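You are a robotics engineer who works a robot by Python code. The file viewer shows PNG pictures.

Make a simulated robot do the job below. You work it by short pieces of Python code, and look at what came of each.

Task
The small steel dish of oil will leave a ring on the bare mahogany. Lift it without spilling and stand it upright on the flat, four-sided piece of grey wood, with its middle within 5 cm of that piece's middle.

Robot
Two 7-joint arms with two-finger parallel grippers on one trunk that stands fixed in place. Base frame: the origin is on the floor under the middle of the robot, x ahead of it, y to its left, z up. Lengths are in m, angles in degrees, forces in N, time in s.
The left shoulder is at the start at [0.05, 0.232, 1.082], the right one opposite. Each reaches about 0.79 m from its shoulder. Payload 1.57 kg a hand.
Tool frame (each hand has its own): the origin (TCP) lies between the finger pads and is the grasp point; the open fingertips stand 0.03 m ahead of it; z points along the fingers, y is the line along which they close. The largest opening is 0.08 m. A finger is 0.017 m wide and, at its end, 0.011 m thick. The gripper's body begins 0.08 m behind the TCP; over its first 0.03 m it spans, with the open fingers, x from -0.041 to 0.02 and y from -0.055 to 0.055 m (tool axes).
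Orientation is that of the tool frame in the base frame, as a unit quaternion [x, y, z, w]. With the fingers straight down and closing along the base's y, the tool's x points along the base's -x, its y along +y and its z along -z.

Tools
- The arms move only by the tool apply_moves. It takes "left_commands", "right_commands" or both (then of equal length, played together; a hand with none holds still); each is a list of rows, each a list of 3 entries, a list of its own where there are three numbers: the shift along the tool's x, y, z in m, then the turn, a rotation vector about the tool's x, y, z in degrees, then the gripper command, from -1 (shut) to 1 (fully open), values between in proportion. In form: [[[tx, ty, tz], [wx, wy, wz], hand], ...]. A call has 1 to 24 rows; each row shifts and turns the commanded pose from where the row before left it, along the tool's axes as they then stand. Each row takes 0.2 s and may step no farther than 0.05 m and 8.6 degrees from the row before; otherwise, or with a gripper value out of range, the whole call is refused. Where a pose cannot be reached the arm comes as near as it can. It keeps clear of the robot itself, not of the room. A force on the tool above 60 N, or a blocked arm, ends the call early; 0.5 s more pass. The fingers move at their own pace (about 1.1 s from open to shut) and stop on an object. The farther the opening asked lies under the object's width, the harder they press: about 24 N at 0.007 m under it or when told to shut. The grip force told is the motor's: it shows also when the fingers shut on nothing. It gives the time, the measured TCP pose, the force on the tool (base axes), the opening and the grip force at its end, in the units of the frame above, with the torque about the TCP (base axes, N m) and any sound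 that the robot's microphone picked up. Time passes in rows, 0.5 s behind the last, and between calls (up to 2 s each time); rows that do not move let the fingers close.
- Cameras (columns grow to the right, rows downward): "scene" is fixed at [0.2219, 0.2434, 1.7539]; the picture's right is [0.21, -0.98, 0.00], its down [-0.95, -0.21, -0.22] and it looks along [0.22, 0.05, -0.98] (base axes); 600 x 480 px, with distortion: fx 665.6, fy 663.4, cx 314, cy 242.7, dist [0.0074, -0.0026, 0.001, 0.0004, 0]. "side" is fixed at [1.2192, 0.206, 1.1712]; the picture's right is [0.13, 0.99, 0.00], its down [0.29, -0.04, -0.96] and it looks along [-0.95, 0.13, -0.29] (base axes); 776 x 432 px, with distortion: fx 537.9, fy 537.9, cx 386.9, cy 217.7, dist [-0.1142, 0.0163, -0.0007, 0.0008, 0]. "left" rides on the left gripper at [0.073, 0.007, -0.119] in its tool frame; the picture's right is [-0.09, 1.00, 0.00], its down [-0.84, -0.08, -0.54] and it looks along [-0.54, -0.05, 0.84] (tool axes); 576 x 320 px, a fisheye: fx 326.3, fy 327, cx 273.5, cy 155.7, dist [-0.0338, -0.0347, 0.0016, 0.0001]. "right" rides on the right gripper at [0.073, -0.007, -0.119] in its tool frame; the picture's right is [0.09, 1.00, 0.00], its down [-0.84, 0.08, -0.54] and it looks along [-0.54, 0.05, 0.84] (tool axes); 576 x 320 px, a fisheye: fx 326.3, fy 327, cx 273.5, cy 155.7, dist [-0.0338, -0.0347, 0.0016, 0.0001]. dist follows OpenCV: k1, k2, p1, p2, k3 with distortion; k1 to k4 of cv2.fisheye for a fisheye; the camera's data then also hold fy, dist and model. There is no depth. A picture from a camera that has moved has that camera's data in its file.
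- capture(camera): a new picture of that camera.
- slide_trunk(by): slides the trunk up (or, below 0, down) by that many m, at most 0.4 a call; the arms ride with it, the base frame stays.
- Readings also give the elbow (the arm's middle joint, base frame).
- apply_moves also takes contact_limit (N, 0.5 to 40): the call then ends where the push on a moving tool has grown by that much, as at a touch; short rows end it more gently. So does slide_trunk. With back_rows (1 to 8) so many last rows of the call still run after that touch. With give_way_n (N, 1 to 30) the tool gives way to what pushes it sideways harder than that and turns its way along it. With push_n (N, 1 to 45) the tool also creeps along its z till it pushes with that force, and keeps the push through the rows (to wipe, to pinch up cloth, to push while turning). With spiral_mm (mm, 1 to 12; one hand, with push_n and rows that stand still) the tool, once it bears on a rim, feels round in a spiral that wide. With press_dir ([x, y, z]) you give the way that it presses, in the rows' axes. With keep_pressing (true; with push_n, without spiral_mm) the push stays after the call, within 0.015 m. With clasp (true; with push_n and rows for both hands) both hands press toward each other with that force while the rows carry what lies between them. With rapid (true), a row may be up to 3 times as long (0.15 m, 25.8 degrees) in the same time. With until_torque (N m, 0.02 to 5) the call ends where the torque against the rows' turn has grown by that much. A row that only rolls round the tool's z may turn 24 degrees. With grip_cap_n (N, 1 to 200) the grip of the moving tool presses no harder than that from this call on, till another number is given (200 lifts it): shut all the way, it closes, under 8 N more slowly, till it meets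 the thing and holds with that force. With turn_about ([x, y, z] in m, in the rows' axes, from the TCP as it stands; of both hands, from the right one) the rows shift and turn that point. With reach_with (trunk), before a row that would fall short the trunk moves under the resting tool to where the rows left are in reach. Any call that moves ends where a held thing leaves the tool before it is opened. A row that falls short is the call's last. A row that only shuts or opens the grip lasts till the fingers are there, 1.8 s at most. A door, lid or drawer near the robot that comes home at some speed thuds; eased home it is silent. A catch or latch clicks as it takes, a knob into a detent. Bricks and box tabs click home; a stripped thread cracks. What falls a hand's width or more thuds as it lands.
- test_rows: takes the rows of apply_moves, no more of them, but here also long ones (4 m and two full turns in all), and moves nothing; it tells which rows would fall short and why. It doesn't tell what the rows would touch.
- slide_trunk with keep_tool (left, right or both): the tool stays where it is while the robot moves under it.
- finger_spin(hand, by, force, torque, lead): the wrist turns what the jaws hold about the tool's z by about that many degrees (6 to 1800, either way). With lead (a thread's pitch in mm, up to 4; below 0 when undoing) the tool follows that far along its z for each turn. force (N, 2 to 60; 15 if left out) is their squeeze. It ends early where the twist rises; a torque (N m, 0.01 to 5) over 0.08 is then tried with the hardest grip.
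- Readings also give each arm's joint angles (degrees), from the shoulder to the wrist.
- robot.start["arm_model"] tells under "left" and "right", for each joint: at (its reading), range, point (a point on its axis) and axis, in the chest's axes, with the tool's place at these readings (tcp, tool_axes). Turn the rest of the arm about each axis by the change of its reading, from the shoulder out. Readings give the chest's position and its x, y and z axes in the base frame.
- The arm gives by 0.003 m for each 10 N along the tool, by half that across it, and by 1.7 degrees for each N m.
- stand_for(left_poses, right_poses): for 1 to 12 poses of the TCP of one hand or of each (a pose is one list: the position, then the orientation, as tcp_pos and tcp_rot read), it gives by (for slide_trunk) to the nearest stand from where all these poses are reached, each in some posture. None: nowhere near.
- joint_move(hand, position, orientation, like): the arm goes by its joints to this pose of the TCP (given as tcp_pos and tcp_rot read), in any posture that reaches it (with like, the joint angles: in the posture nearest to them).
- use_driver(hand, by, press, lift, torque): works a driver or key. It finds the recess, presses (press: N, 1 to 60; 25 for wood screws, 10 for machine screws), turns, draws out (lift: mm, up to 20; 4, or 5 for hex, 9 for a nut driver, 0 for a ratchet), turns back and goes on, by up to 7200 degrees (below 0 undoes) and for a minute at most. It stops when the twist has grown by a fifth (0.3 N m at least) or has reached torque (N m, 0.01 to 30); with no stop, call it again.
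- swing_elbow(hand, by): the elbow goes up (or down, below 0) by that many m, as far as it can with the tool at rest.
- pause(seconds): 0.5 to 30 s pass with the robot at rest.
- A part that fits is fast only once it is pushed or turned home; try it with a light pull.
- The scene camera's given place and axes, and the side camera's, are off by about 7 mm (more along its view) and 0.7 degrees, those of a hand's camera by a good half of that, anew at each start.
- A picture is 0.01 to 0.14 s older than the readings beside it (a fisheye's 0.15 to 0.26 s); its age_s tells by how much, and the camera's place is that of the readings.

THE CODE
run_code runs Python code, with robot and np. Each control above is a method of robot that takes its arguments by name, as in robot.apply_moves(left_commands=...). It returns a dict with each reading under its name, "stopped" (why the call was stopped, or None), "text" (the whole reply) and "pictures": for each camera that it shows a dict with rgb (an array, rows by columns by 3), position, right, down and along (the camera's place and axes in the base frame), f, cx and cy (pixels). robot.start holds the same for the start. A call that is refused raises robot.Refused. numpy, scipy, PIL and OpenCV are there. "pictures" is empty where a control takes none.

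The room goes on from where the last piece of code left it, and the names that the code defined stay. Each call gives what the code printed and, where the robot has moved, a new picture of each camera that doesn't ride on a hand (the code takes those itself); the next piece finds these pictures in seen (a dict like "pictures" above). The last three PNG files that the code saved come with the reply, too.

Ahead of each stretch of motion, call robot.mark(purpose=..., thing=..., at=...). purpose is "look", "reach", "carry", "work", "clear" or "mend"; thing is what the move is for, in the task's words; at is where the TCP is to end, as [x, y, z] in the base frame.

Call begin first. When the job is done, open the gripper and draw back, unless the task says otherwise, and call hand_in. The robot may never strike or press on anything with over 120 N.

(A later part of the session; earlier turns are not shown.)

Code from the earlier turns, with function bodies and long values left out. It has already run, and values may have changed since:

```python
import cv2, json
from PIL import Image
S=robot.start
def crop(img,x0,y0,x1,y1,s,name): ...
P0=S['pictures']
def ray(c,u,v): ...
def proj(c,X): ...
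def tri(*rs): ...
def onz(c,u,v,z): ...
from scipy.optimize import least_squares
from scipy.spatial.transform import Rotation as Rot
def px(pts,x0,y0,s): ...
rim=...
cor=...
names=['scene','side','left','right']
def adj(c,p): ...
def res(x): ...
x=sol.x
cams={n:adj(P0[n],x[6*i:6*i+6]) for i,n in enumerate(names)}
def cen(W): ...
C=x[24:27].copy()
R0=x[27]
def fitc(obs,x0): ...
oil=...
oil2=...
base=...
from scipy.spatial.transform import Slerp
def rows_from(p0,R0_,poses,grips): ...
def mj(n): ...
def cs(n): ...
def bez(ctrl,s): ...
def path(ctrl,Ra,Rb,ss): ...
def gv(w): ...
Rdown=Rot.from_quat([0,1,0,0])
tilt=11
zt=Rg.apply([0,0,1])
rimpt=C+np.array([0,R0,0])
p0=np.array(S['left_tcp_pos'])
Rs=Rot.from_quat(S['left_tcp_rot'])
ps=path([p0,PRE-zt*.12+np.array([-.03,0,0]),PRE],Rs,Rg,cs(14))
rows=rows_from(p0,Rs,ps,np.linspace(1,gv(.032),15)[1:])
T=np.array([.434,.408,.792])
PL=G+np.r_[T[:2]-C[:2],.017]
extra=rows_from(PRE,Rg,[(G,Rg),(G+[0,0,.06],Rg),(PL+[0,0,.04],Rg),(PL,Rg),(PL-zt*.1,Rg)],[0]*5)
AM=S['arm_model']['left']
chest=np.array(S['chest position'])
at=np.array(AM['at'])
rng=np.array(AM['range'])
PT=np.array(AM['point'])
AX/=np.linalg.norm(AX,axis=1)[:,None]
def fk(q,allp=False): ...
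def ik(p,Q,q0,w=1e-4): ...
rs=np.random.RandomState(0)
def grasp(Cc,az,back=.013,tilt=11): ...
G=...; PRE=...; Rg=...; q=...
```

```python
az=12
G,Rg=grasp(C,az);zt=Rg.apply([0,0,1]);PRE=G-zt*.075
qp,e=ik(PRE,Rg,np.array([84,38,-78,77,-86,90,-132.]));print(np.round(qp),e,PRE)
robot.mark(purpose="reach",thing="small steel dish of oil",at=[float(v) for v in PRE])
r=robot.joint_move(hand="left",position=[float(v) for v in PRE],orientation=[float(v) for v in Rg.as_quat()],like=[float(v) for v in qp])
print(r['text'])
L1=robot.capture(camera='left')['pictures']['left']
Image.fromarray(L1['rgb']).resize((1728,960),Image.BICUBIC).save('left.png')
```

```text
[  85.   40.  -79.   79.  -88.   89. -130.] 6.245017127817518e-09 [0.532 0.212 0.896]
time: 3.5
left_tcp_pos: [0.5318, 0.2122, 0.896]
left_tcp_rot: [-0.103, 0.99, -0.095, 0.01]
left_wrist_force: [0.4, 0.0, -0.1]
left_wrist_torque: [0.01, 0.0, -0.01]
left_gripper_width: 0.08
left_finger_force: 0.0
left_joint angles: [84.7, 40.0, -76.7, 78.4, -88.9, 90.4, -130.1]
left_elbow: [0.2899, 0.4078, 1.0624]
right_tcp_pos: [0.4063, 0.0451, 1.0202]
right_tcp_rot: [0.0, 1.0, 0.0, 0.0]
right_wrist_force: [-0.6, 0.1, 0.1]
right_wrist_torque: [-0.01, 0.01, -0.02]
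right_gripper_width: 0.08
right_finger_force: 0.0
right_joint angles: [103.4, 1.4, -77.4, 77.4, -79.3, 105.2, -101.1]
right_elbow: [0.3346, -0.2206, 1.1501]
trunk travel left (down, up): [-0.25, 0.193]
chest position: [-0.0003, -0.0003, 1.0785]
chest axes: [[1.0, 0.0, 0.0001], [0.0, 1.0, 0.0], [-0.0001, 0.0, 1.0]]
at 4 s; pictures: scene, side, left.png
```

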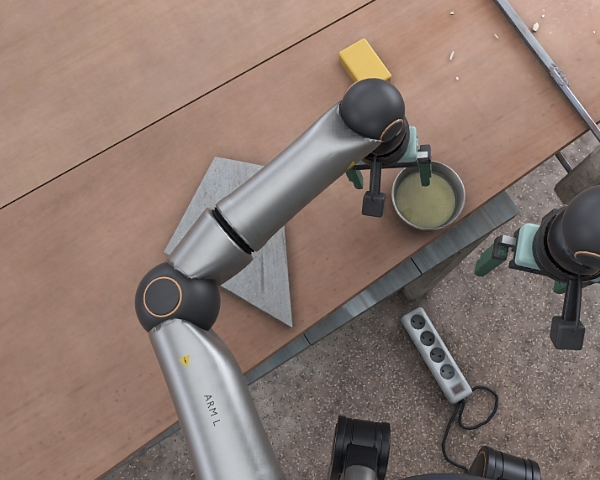

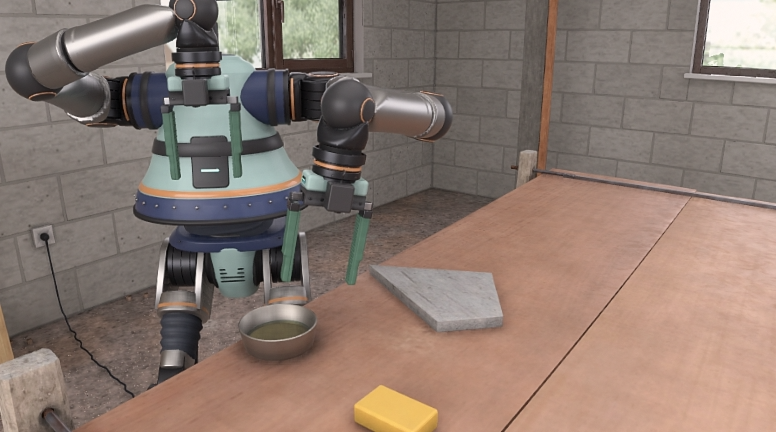

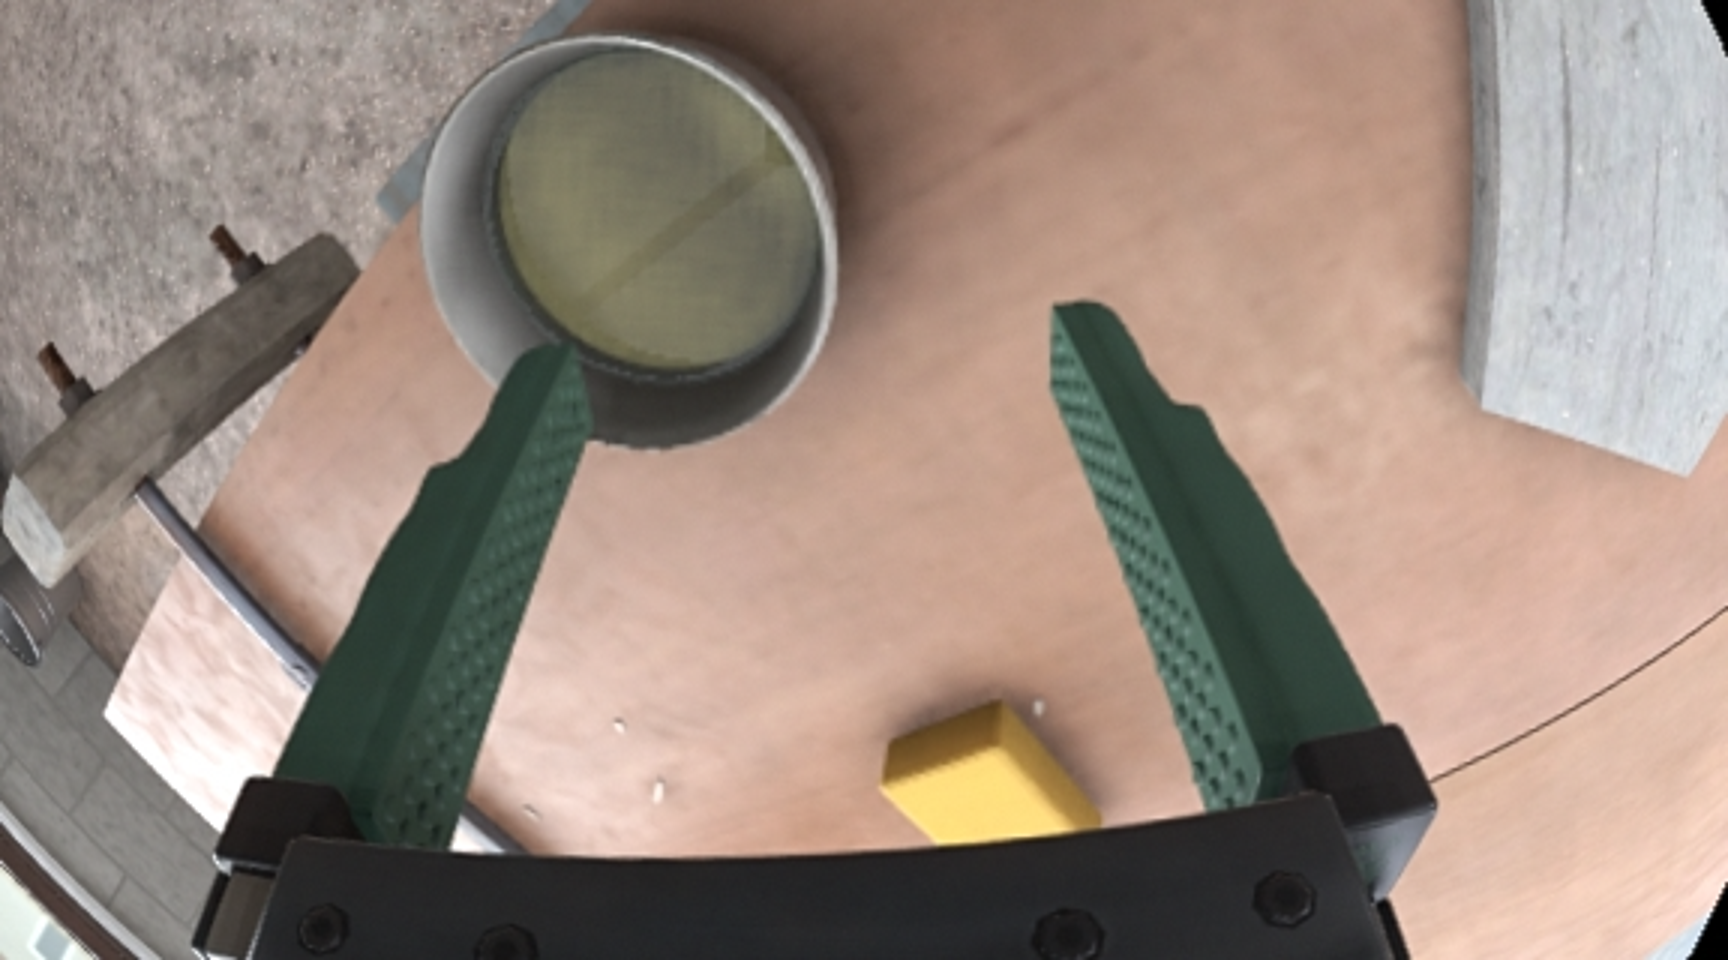

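```python
pT=np.array(r['left_tcp_pos']);RT=Rot.from_quat(r['left_tcp_rot'])
crop(L1['rgb'],130,0,300,160,6,'a.png')
crop(seen['side']['rgb'],230,230,390,370,7,'b.png')
th=np.linspace(0,2*np.pi,37)
def overlay(c,img,pts,x0,y0,x1,y1,s,name):
    im=np.array(Image.fromarray(img[y0:y1,x0:x1]).resize(((x1-x0)*s,(y1-y0)*s),Image.BICUBIC))
    for u,v in proj(c,pts):cv2.circle(im,(int((u+.5-x0)*s),int((v+.5-y0)*s)),2,(255,0,0),-1)
    Image.fromarray(im).save(name)
tips=np.array([pT+RT.apply([a,b,.03]) for a in(-.005,.005) for b in(-.04,.04)])
circ=C+R0*np.stack([np.cos(th),np.sin(th),0*th],1)
overlay(L1,L1['rgb'],np.r_[circ,tips],130,0,400,160,6,'a.png')
overlay(cams['side'],seen['side']['rgb'],np.r_[circ,tips],230,230,390,370,7,'b.png')
overlay(cams['scene'],seen['scene']['rgb'],np.r_[circ,tips],335,130,475,240,7,'c.png')
```

```text
at 4 s; pictures: a.png, b.png, c.png
```

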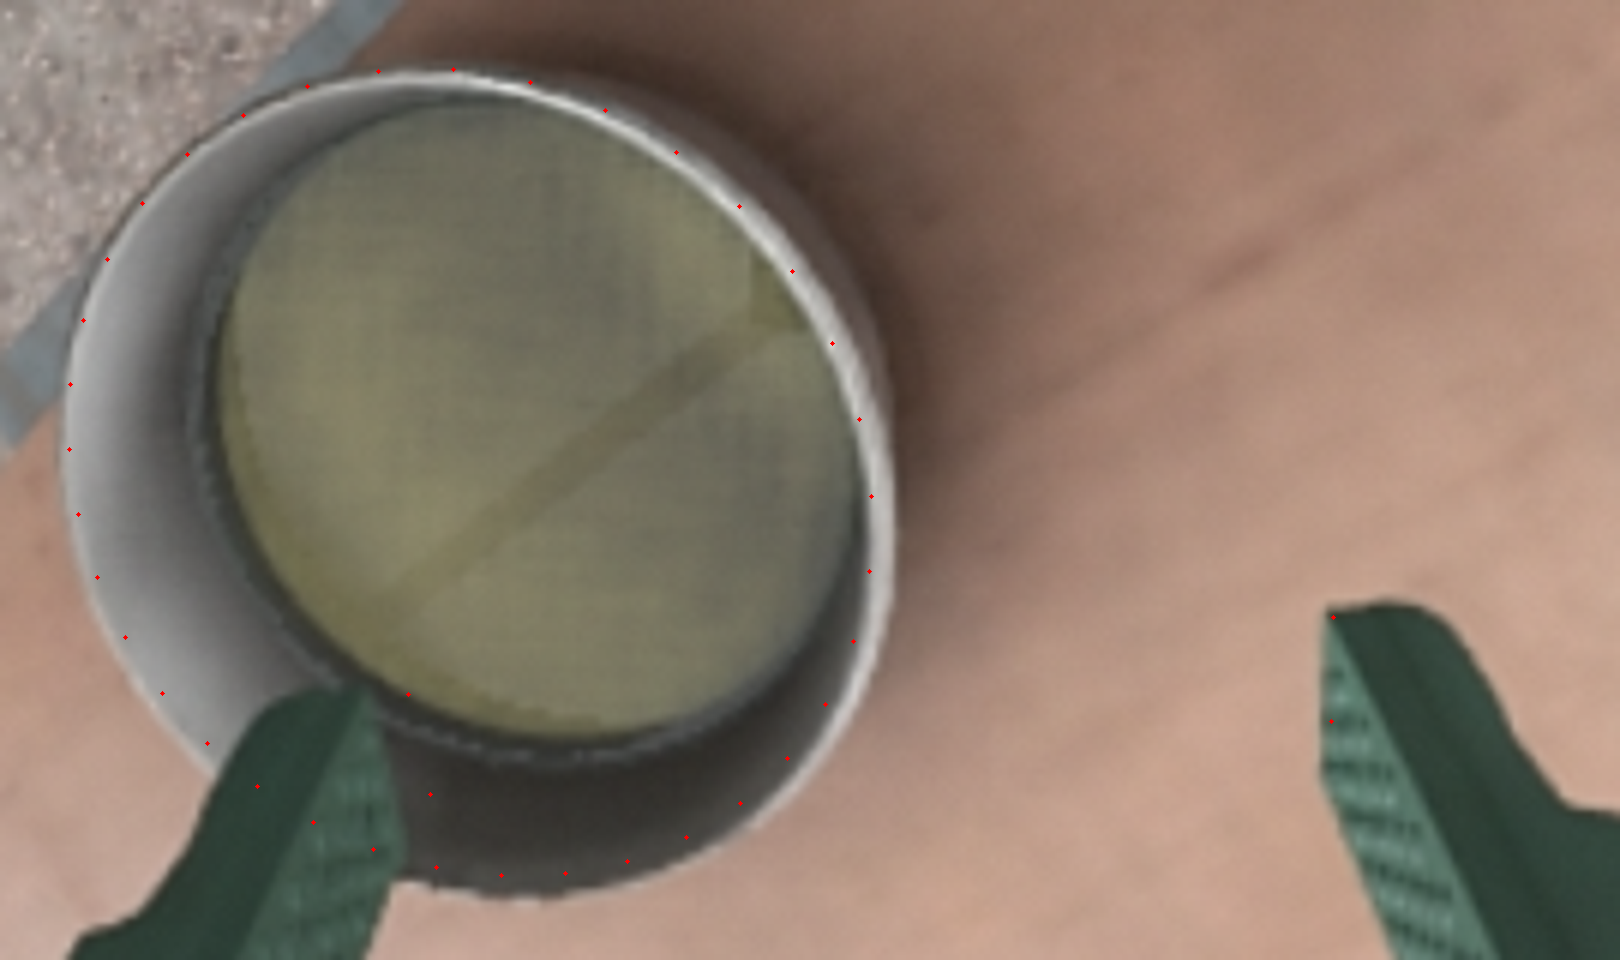

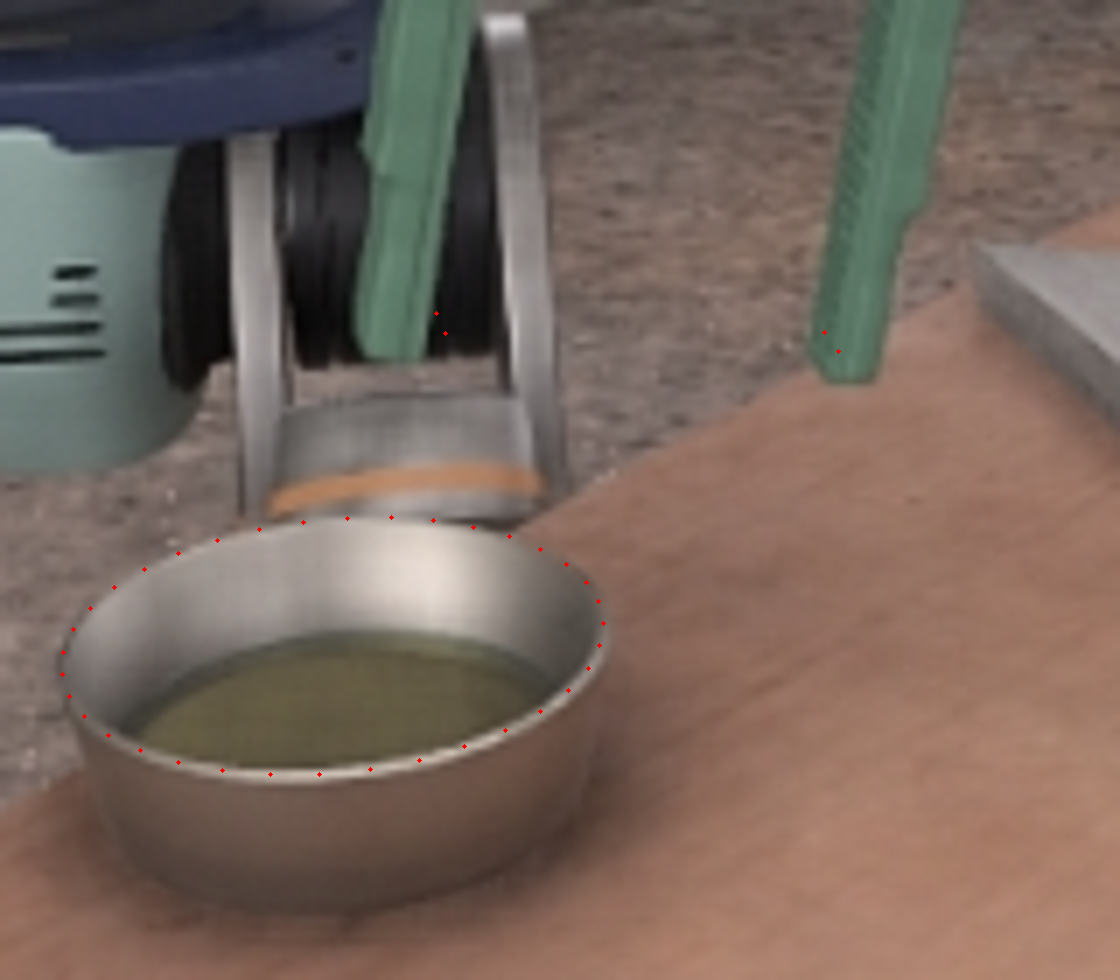

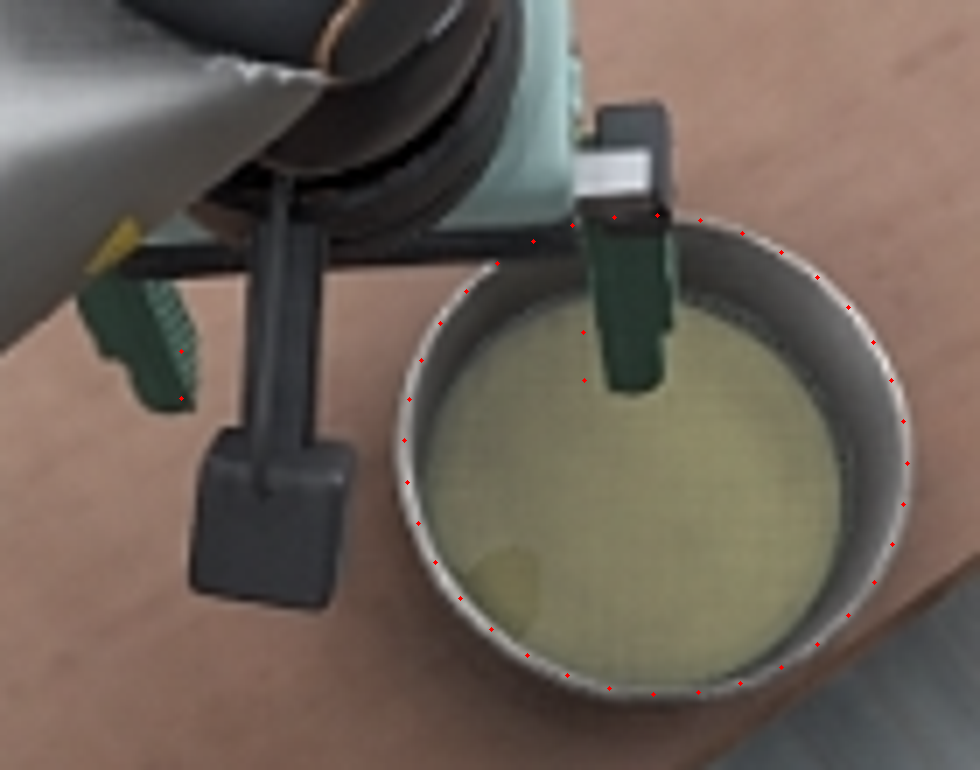

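```python
rim2=px([(70,420),(85,300),(145,200),(250,113),(400,78),(520,90),(620,132),(720,200),(810,300),(865,410),(884,530),(872,640),(820,745),(740,828),(640,878),(520,897),(420,886),(200,765),(130,670),(85,560)],130,0,6)
cor2={'B':px([(1483,408)],0,0,3)[0],'C':px([(1688,477)],0,0,3)[0]}
tipobs=[('L1',1,1,px([(1327,607)],130,0,6)[0]),('L1',-1,1,px([(1322,780)],130,0,6)[0]),('L1',1,-1,px([(366,685)],130,0,6)[0]),('L1',-1,-1,px([(405,858)],130,0,6)[0]),
('side',-1,1,px([(833,383)],230,230,7)[0]),('side',1,1,px([(811,352)],230,230,7)[0]),('side',-1,-1,px([(421,361)],230,230,7)[0]),
('scene',1,1,px([(195,411)],335,130,7)[0]),('scene',1,-1,px([(606,391)],335,130,7)[0])]
Rrel=RT*Rs.inv()
def mk(x):
    cams={n:adj(P0[n],x[6*i:6*i+6]) for i,n in enumerate(names)}
    cams['L1']=adj(L1,np.r_[Rrel.apply(x[12:15]),Rrel.apply(x[15:18])]+x[40:46])
    return cams
def res2(x):
    cams=mk(x);r=[]
    for i,n in enumerate(names):
        s=1 if i<2 else .55
        r+=list(x[6*i:6*i+3]/(.005*s))+list(x[6*i+3:6*i+6]/(np.radians(.5)*s))
    r+=list(x[40:43]/.0007)+list(x[43:46]/.002)
    r+=[(x[37]-.008)/.001,(x[38]-.0405)/.001,(x[39]-.03)/.0007]
    cx,cy,cz,R=x[24:28];zw=x[28]
    th=np.linspace(0,2*np.pi,721)
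    circ=np.stack([cx+R*np.cos(th),cy+R*np.sin(th),cz+0*th],1)
    for n,pts in list(rim.items())+[('L1',rim2)]:
        q=proj(cams[n],circ)
        for p in pts:
            d=q-np.array(p);j=np.argmin((d**2).sum(1));t=q[(j+1)%720]-q[j];t/=np.linalg.norm(t)
            r.append((d[j,0]*t[1]-d[j,1]*t[0])/(.9 if n=='L1' else .5))
    for j,(k,o) in enumerate(cor.items()):
        X=[x[29+2*j],x[30+2*j],zw]
        for n,p in o.items(): r+=list((proj(cams[n],X)[0]-p)/.6)
        if k in cor2:r+=list((proj(cams['L1'],X)[0]-cor2[k])/.8)
    for n,a,b,p in tipobs:
        r+=list((proj(cams[n],pT+RT.apply([a*x[37],b*x[38],x[39]]))[0]-p)/(1.2 if n=='L1' else .7))
    return np.array(r)
sol2=least_squares(res2,np.r_[x,.008,.0405,.03,np.zeros(6)],x_scale=.001)
x2=sol2.x;np.set_printoptions(precision=4)
print(x2[:24].reshape(4,6));print(x2[24:40]);print(np.sqrt(np.diag(np.linalg.inv(sol2.jac.T@sol2.jac)))[24:40]);print(sol2.cost,len(sol2.fun),np.abs(sol2.fun).max());print(sol2.fun[-18:])
cams=mk(x2);C=x2[24:27].copy();R0=x2[27];W=x2[29:37].reshape(4,2);zw=x2[28]
print(W.mean(0),cen(W),(W.min(0)+W.max(0))/2)
oil['L1']=px([(197,420),(215,260),(225,560),(310,680),(450,748),(560,762),(700,735),(800,660)],130,0,6)
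oil2['L1']=px([(222,400),(245,250),(320,150),(250,550),(340,665),(460,725),(580,738),(700,715),(810,620)],130,0,6)
print('oil edge',fitc(oil,[.79,.046]));print('oil2',fitc(oil2,[.78,.044]));print('base',fitc(base,[.775,.045]))
for k,(u,v) in [(1,(495,520)),(2,(886,487))]:
    o,d=ray(cams['side'],*px([(u,v)],355,245,6)[0]);t=np.dot(W[k]-o[:2],d[:2])/np.dot(d[:2],d[:2]);print(o+t*d)
```

```text
[[ 0.0016  0.0009 -0.0011  0.0041 -0.0037  0.0069]
 [-0.0021 -0.0004 -0.0026  0.0045 -0.0075 -0.0022]
 [-0.0017  0.0021 -0.0013 -0.0002 -0.0047  0.0028]
 [-0.003   0.0049  0.0038 -0.0008  0.0018  0.0043]]
[0.5444 0.1477 0.8137 0.0528 0.7964 0.3107 0.2996 0.5401 0.3742 0.5379 0.4739 0.3784 0.509  0.0083 0.0411 0.0302]
[0.0005 0.0004 0.0009 0.0002 0.0011 0.0009 0.0008 0.0008 0.0007 0.001  0.0011 0.0011 0.0011 0.0003 0.0003 0.0007]
28.22320124210583 157 1.7926027908501476
[-0.115   0.4183  0.0356  0.3102  0.0619  0.4474 -0.0779 -0.7106 -0.0588 -0.2248 -0.1444 -0.4531  0.749   0.3103 -0.3862  0.4337  0.2668  0.7548]
[0.4418 0.4142] [0.4301 0.4099] [0.4254 0.4043]
oil edge (array([0.7912, 0.0462]), array([-0.9348, -0.6266, -0.1242, -0.2002, -0.0432, -0.0813,  0.7988, -0.0667, -0.7811, -0.4037, -0.1648, -0.2889,  0.7826,  0.6844,  0.6947,
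        0.3472,  0.154 , -0.089 , -1.1168,  1.0928,  0.6192,  1.6243, -0.428 , -1.2605, -0.5502,  0.2105]))
oil2 (array([0.7867, 0.0448]), array([-0.9397, -0.1359,  0.4387,  0.3315,  0.3199,  0.2846,  0.7639, -0.3103, -1.1657, -0.8168, -0.1777, -0.2826, -0.8283, -0.9174, -0.3179,
        0.1897,  0.0275, -0.0045,  0.0893, -0.0475, -0.1498, -1.1988,  0.8021,  2.219 ,  0.7249,  1.1035, -0.1   , -1.0571, -0.1095, -0.0653]))
base (array([0.7806, 0.0475]), array([ 0.1113,  0.0881,  0.0965,  0.0606, -0.1899,  0.2729, -0.0997, -0.2103,  0.2396,  0.3167,  0.0716, -0.6603, -0.168 ]))
[0.5402 0.3747 0.7796]
[0.5381 0.4746 0.7798]
at 4 s; pictures: none, as the robot has not moved
```

```python
G,Rg=grasp(C,az,back=.013,tilt=11.5);zt=Rg.apply([0,0,1])
ps=path([pT,G-zt*.035,G],RT,Rg,cs(9))
gr=[gv(w) for w in [.066,.052,.04,.03,.024,.02,.02,.02,.02]]
rows=rows_from(pT,RT,ps,gr)
robot.mark(purpose="reach",thing="small steel dish of oil",at=[float(v) for v in G])
r=robot.apply_moves(left_commands=rows)
print(G);print(r['text'])
L2=robot.capture(camera='left')['pictures']['left']
Image.fromarray(L2['rgb']).resize((1728,960),Image.BICUBIC).save('left.png')
sd2=robot.capture(camera='side')['pictures']['side']
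crop(sd2['rgb'],230,250,370,370,8,'b.png')
```

```text
[0.5328 0.2019 0.8264]
time: 5.6
left_tcp_pos: [0.5329, 0.2021, 0.8272]
left_tcp_rot: [-0.102, 0.99, -0.099, 0.011]
left_wrist_force: [0.1, 0.5, -0.2]
left_wrist_torque: [0.02, -0.05, 0.01]
left_gripper_width: 0.0199
left_finger_force: 0.0
left_joint angles: [78.9, 39.1, -80.9, 77.7, -91.4, 81.4, -130.8]
left_elbow: [0.2845, 0.4021, 1.0353]
right_tcp_pos: [0.4063, 0.0451, 1.02]
right_tcp_rot: [0.0, 1.0, 0.0, 0.0]
right_wrist_force: [-0.5, 0.4, -0.3]
right_wrist_torque: [0.0, 0.0, -0.02]
right_gripper_width: 0.08
right_finger_force: 0.0
right_joint angles: [103.5, 1.4, -77.4, 77.3, -79.2, 105.3, -101.1]
right_elbow: [0.3346, -0.2206, 1.1501]
left joints allow a turn about the tool's z of: [40.0, -300.0]
trunk travel left (down, up): [-0.25, 0.193]
chest position: [0.0006, 0.0003, 1.0782]
chest axes: [[1.0, 0.0, 0.0], [0.0, 1.0, 0.0], [0.0, 0.0, 1.0]]
at 7 s; pictures: scene, side, left.png, b.png
```

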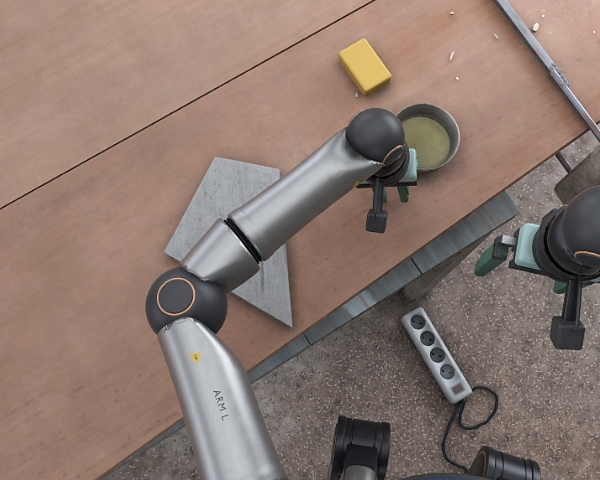

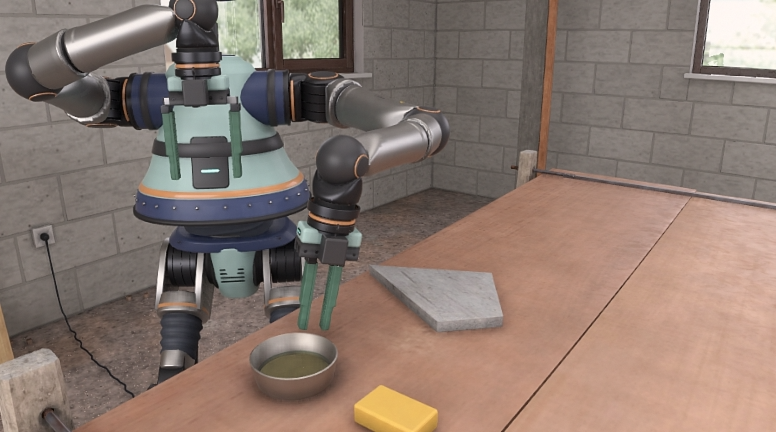

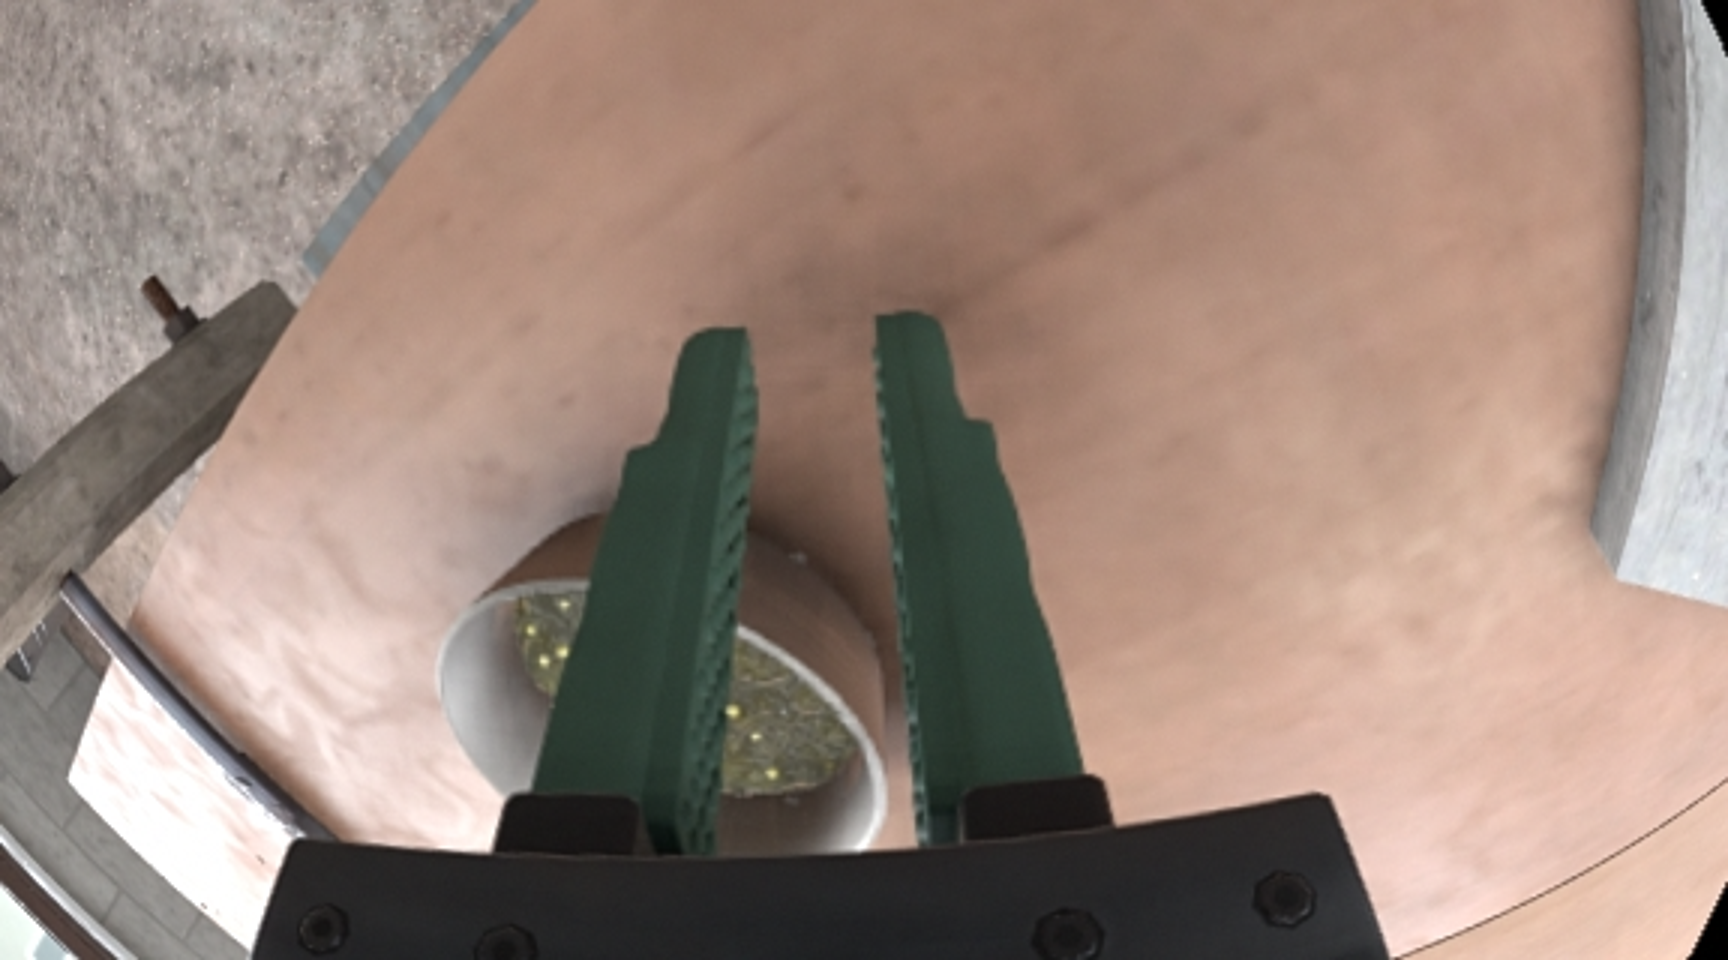

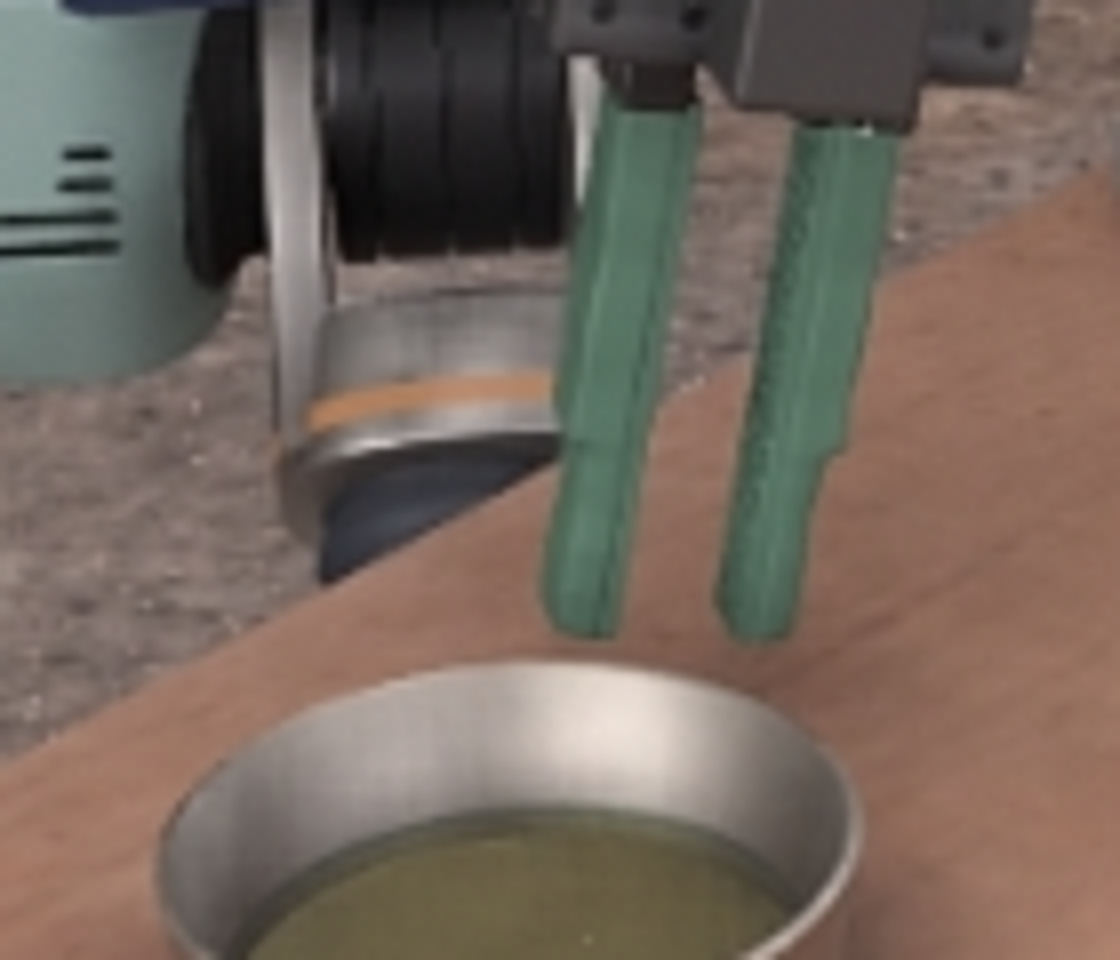

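```python
pT=np.array(r['left_tcp_pos']);RT=Rot.from_quat(r['left_tcp_rot'])
sc3=robot.capture(camera='scene')['pictures']['scene'];sd3=robot.capture(camera='side')['pictures']['side'];L3=robot.capture(camera='left')['pictures']['left']
print(np.abs(sc3['rgb'].astype(int)-seen['scene']['rgb'])[95:180,400:470].mean(),np.abs(sd3['rgb'].astype(int)-sd2['rgb'])[325:405,240:345].mean(),np.abs(sd3['rgb'].astype(int)-sd2['rgb'])[325:405,540:645].mean())
crop(sc3['rgb'],370,90,490,240,7,'a.png')
crop(sd3['rgb'],235,320,355,410,9,'b.png')
crop(L3['rgb'],130,155,320,295,7,'c.png')
```

```text
0.7971428571428572 0.7843650793650794 0.7899206349206349
at 7 s; pictures: a.png, b.png, c.png
```

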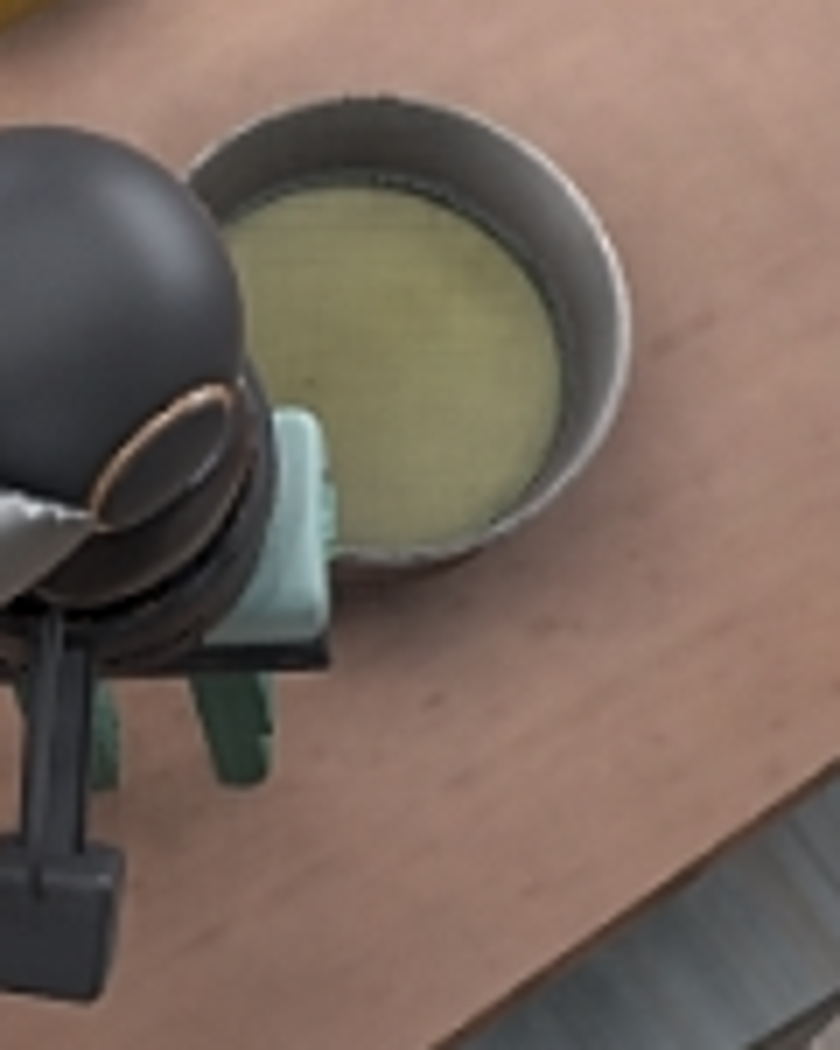

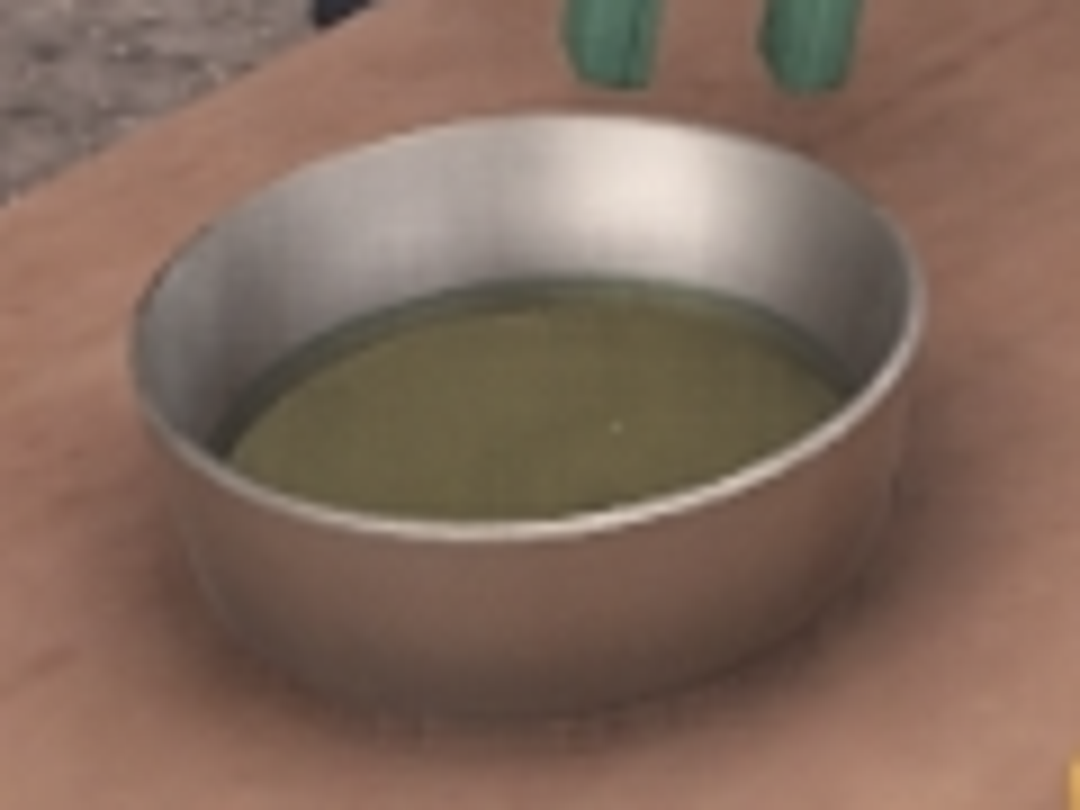

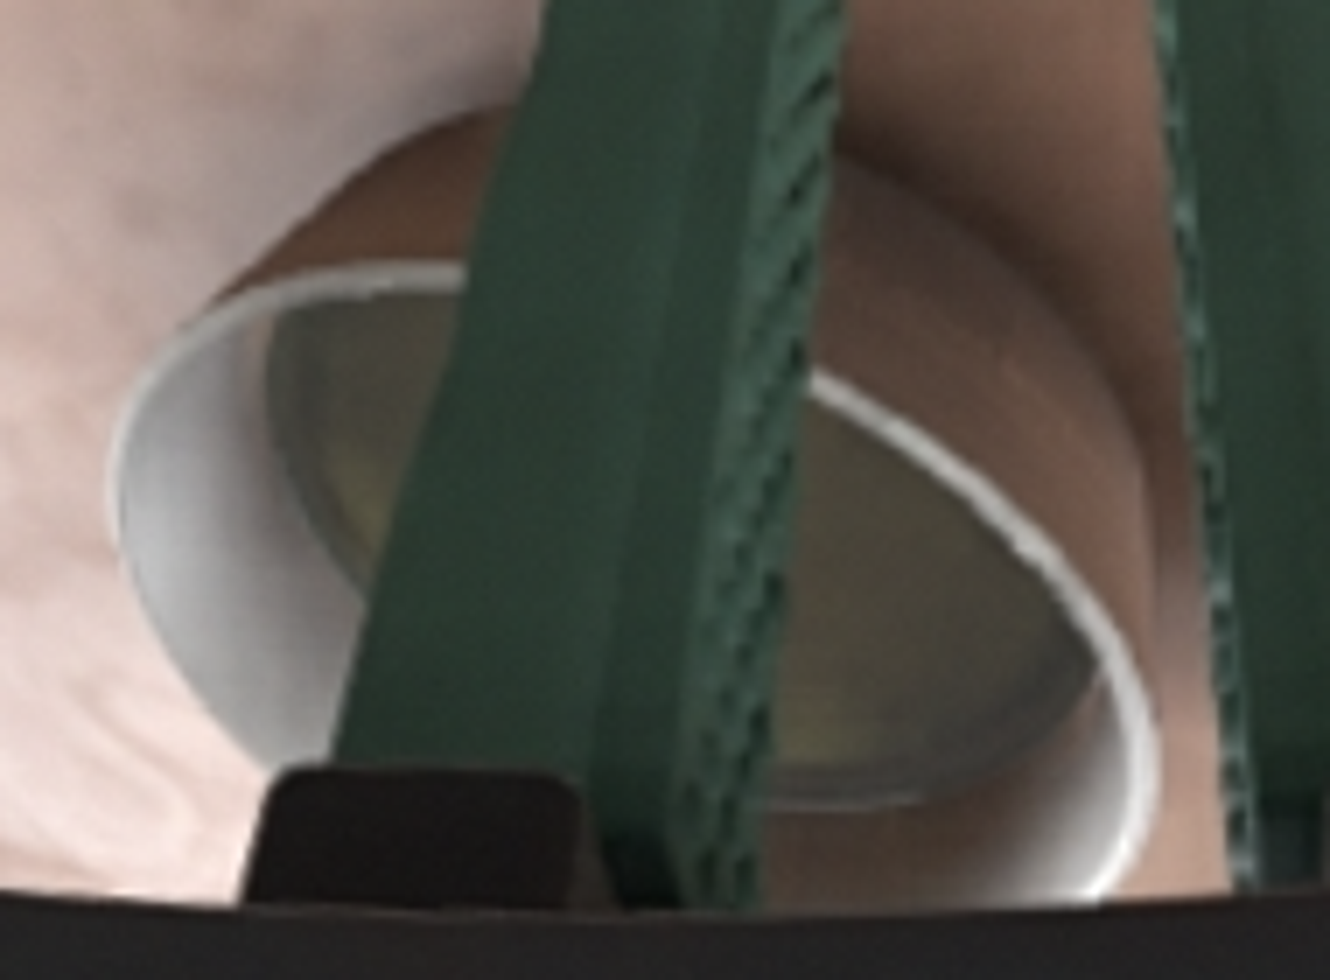

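```python
def handcam(L,RT):
    Rr=RT*Rs.inv();return adj(L,np.r_[Rr.apply(x2[12:15]),Rr.apply(x2[15:18])])
cams['L3']=handcam(L3,RT)
rim3={'scene':px([(200,168),(270,120),(370,99),(480,122),(570,190),(624,310),(600,425),(530,510),(430,555),(350,556)],370,90,7),
'side':px([(134,360),(175,265),(290,175),(420,128),(570,113),(720,130),(850,185),(921,295),(870,395),(760,470),(620,520),(480,533),(330,517),(200,460)],235,320,9),
'L3':px([(113,490),(145,385),(230,315),(340,280),(440,274),(830,390),(950,470),(1060,575),(1130,700),(1142,800),(1105,880),(150,620),(230,730)],130,155,7)}
def fitrim(obs,p0,free=False):
    def rs(p):
        th=np.linspace(0,2*np.pi,1441);r=[]
        z=p[2] if free else p0[2]
        circ=np.stack([p[0]+R0*np.cos(th),p[1]+R0*np.sin(th),z+0*th],1)
        for n,pts in obs.items():
            q=proj(cams[n],circ)
            for pp in pts:
                d=q-np.array(pp);j=np.argmin((d**2).sum(1));t=q[(j+1)%1440]-q[j];t/=np.linalg.norm(t)
                r.append((d[j,0]*t[1]-d[j,1]*t[0]))
        return r
    s=least_squares(rs,p0 if free else p0[:2],x_scale=.001);return s.x,np.sqrt(np.mean(s.fun**2))
g0=np.array([.625,.172,C[2]])
for k in rim3:print(k,fitrim({k:rim3[k]},g0))
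print(fitrim(rim3,g0),fitrim(rim3,g0,True))
C2=np.r_[fitrim(rim3,g0)[0],C[2]]
q=np.array(r['left_joint angles'])
for a in [12,20,25,30]:
    G2,Rg2=grasp(C2,a,.013,11.5);print(a,G2,ik(G2,Rg2,q,1e-3))
```

```text
scene (array([0.6327, 0.1714]), np.float64(0.2994581042891341))
side (array([0.6331, 0.1719]), np.float64(0.3576715888148882))
L3 (array([0.6303, 0.1724]), np.float64(0.4335917155482956))
(array([0.6311, 0.1723]), np.float64(0.8225962151726173)) (array([0.6316, 0.172 , 0.8126]), np.float64(0.5438291157707063))
12 [0.6196 0.2264 0.8264] (array([  81.8706,   21.0645,  -79.9543,   36.1208,  -89.8459,   82.9391, -154.2611]), np.float64(1.8981825685693205e-05))
20 [0.6122 0.2243 0.8264] (array([  81.1611,   25.2548,  -80.3632,   45.328 ,  -90.8265,   81.2261, -141.2856]), np.float64(1.0234215318769942e-05))
25 [0.6077 0.2225 0.8264] (array([  80.8418,   27.2236,  -80.6177,   49.9536,  -91.6411,   80.2853, -133.5999]), np.float64(7.125946778186132e-06))
30 [0.6034 0.2202 0.8264] (array([  80.5842,   28.8238,  -80.8605,   53.9886,  -92.6015,   79.4703, -126.0979]), np.float64(4.867443384424826e-06))
at 7 s; pictures: none, as the robot has not moved
```

```python
C2=np.array([.6318,.172,.8133]);az=28
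G2,Rg2=grasp(C2,az,.013,11.5);zt2=Rg2.apply([0,0,1])
ctrl=[pT,pT+[0,0,.06],G2-zt2*.06+[0,0,.01],G2-zt2*.06,G2]
def pathr(ctrl,Ra,Rb,ss,e=.75):
    sl=Slerp([0,1],Rot.concatenate([Ra,Rb]))
    return [(bez(ctrl,s),sl(.5-.5*np.cos(np.pi*min(1,s/e)))) for s in ss]
def clearance(p,Q,w,Cc):
    pts=np.array([[a,sg*(w/2+b),z] for a in(-.0085,0,.0085) for sg in(-1,1) for b in(0,.005,.011) for z in np.linspace(-.01,.03,9)])
    X=p+Q.apply(pts);rad=np.linalg.norm(X[:,:2]-Cc[:2],axis=1)
    a=np.array([R0,Cc[2]]);b=np.array([R0-.007,Cc[2]-.034]);Y=np.c_[rad,X[:,2]]
    t=np.clip((Y-a)@(b-a)/((b-a)@(b-a)),0,1)
    return np.linalg.norm(Y-a-t[:,None]*(b-a),axis=1).min()
print([round(clearance(p,Q,.02,C2),3) for p,Q in pathr(ctrl,RT,Rg2,np.linspace(0,1,25))])
ps=pathr(ctrl,RT,Rg2,cs(13))
rows=rows_from(pT,RT,ps,[gv(.02)]*13)
t=robot.test_rows(left_commands=rows)['text'];print(t)
if 'fall short' not in t or 'no row' in t.lower():
    robot.mark(purpose="mend",thing="small steel dish of oil",at=[float(v) for v in G2])
    r=robot.apply_moves(left_commands=rows)
    print(G2);print(r['text'])
    L4=robot.capture(camera='left')['pictures']['left']
    Image.fromarray(L4['rgb']).resize((1728,960),Image.BICUBIC).save('left.png')
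    sd4=robot.capture(camera='side')['pictures']['side']
    crop(sd4['rgb'],235,290,365,410,8,'b.png')
```

```text
[np.float64(0.033), np.float64(0.032), np.float64(0.031), np.float64(0.03), np.float64(0.031), np.float64(0.032), np.float64(0.034), np.float64(0.036), np.float64(0.038), np.float64(0.039), np.float64(0.04), np.float64(0.041), np.float64(0.041), np.float64(0.041), np.float64(0.04), np.float64(0.038), np.float64(0.035), np.float64(0.032), np.float64(0.028), np.float64(0.023), np.float64(0.018), np.float64(0.013), np.float64(0.009), np.float64(0.009), np.float64(0.009)]
every row is in reach
[0.6058 0.2209 0.826 ]
time: 10.2
left_tcp_pos: [0.6055, 0.2207, 0.8249]
left_tcp_rot: [-0.244, 0.964, -0.1, 0.025]
left_wrist_force: [0.2, 0.5, 0.7]
left_wrist_torque: [-0.01, 0.04, 0.04]
left_gripper_width: 0.0199
left_finger_force: 0.2
left_joint angles: [80.7, 28.1, -80.2, 52.1, -92.4, 80.0, -128.9]
left_elbow: [0.3168, 0.3522, 1.0374]
right_tcp_pos: [0.4063, 0.045, 1.02]
right_tcp_rot: [0.0, 1.0, 0.0, 0.0]
right_wrist_force: [0.8, 0.2, 0.1]
right_wrist_torque: [-0.02, -0.01, -0.04]
right_gripper_width: 0.08
right_finger_force: 0.1
right_joint angles: [103.5, 1.4, -77.4, 77.3, -79.2, 105.3, -101.1]
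right_elbow: [0.3346, -0.2206, 1.1501]
left joints allow a turn about the tool's z of: [40.0, -300.0]
trunk travel left (down, up): [-0.25, 0.193]
chest position: [0.0006, 0.0003, 1.0782]
chest axes: [[1.0, 0.0, 0.0], [0.0, 1.0, 0.0], [0.0, 0.0, 1.0]]
at 10 s; pictures: scene, side, left.png, b.png
```

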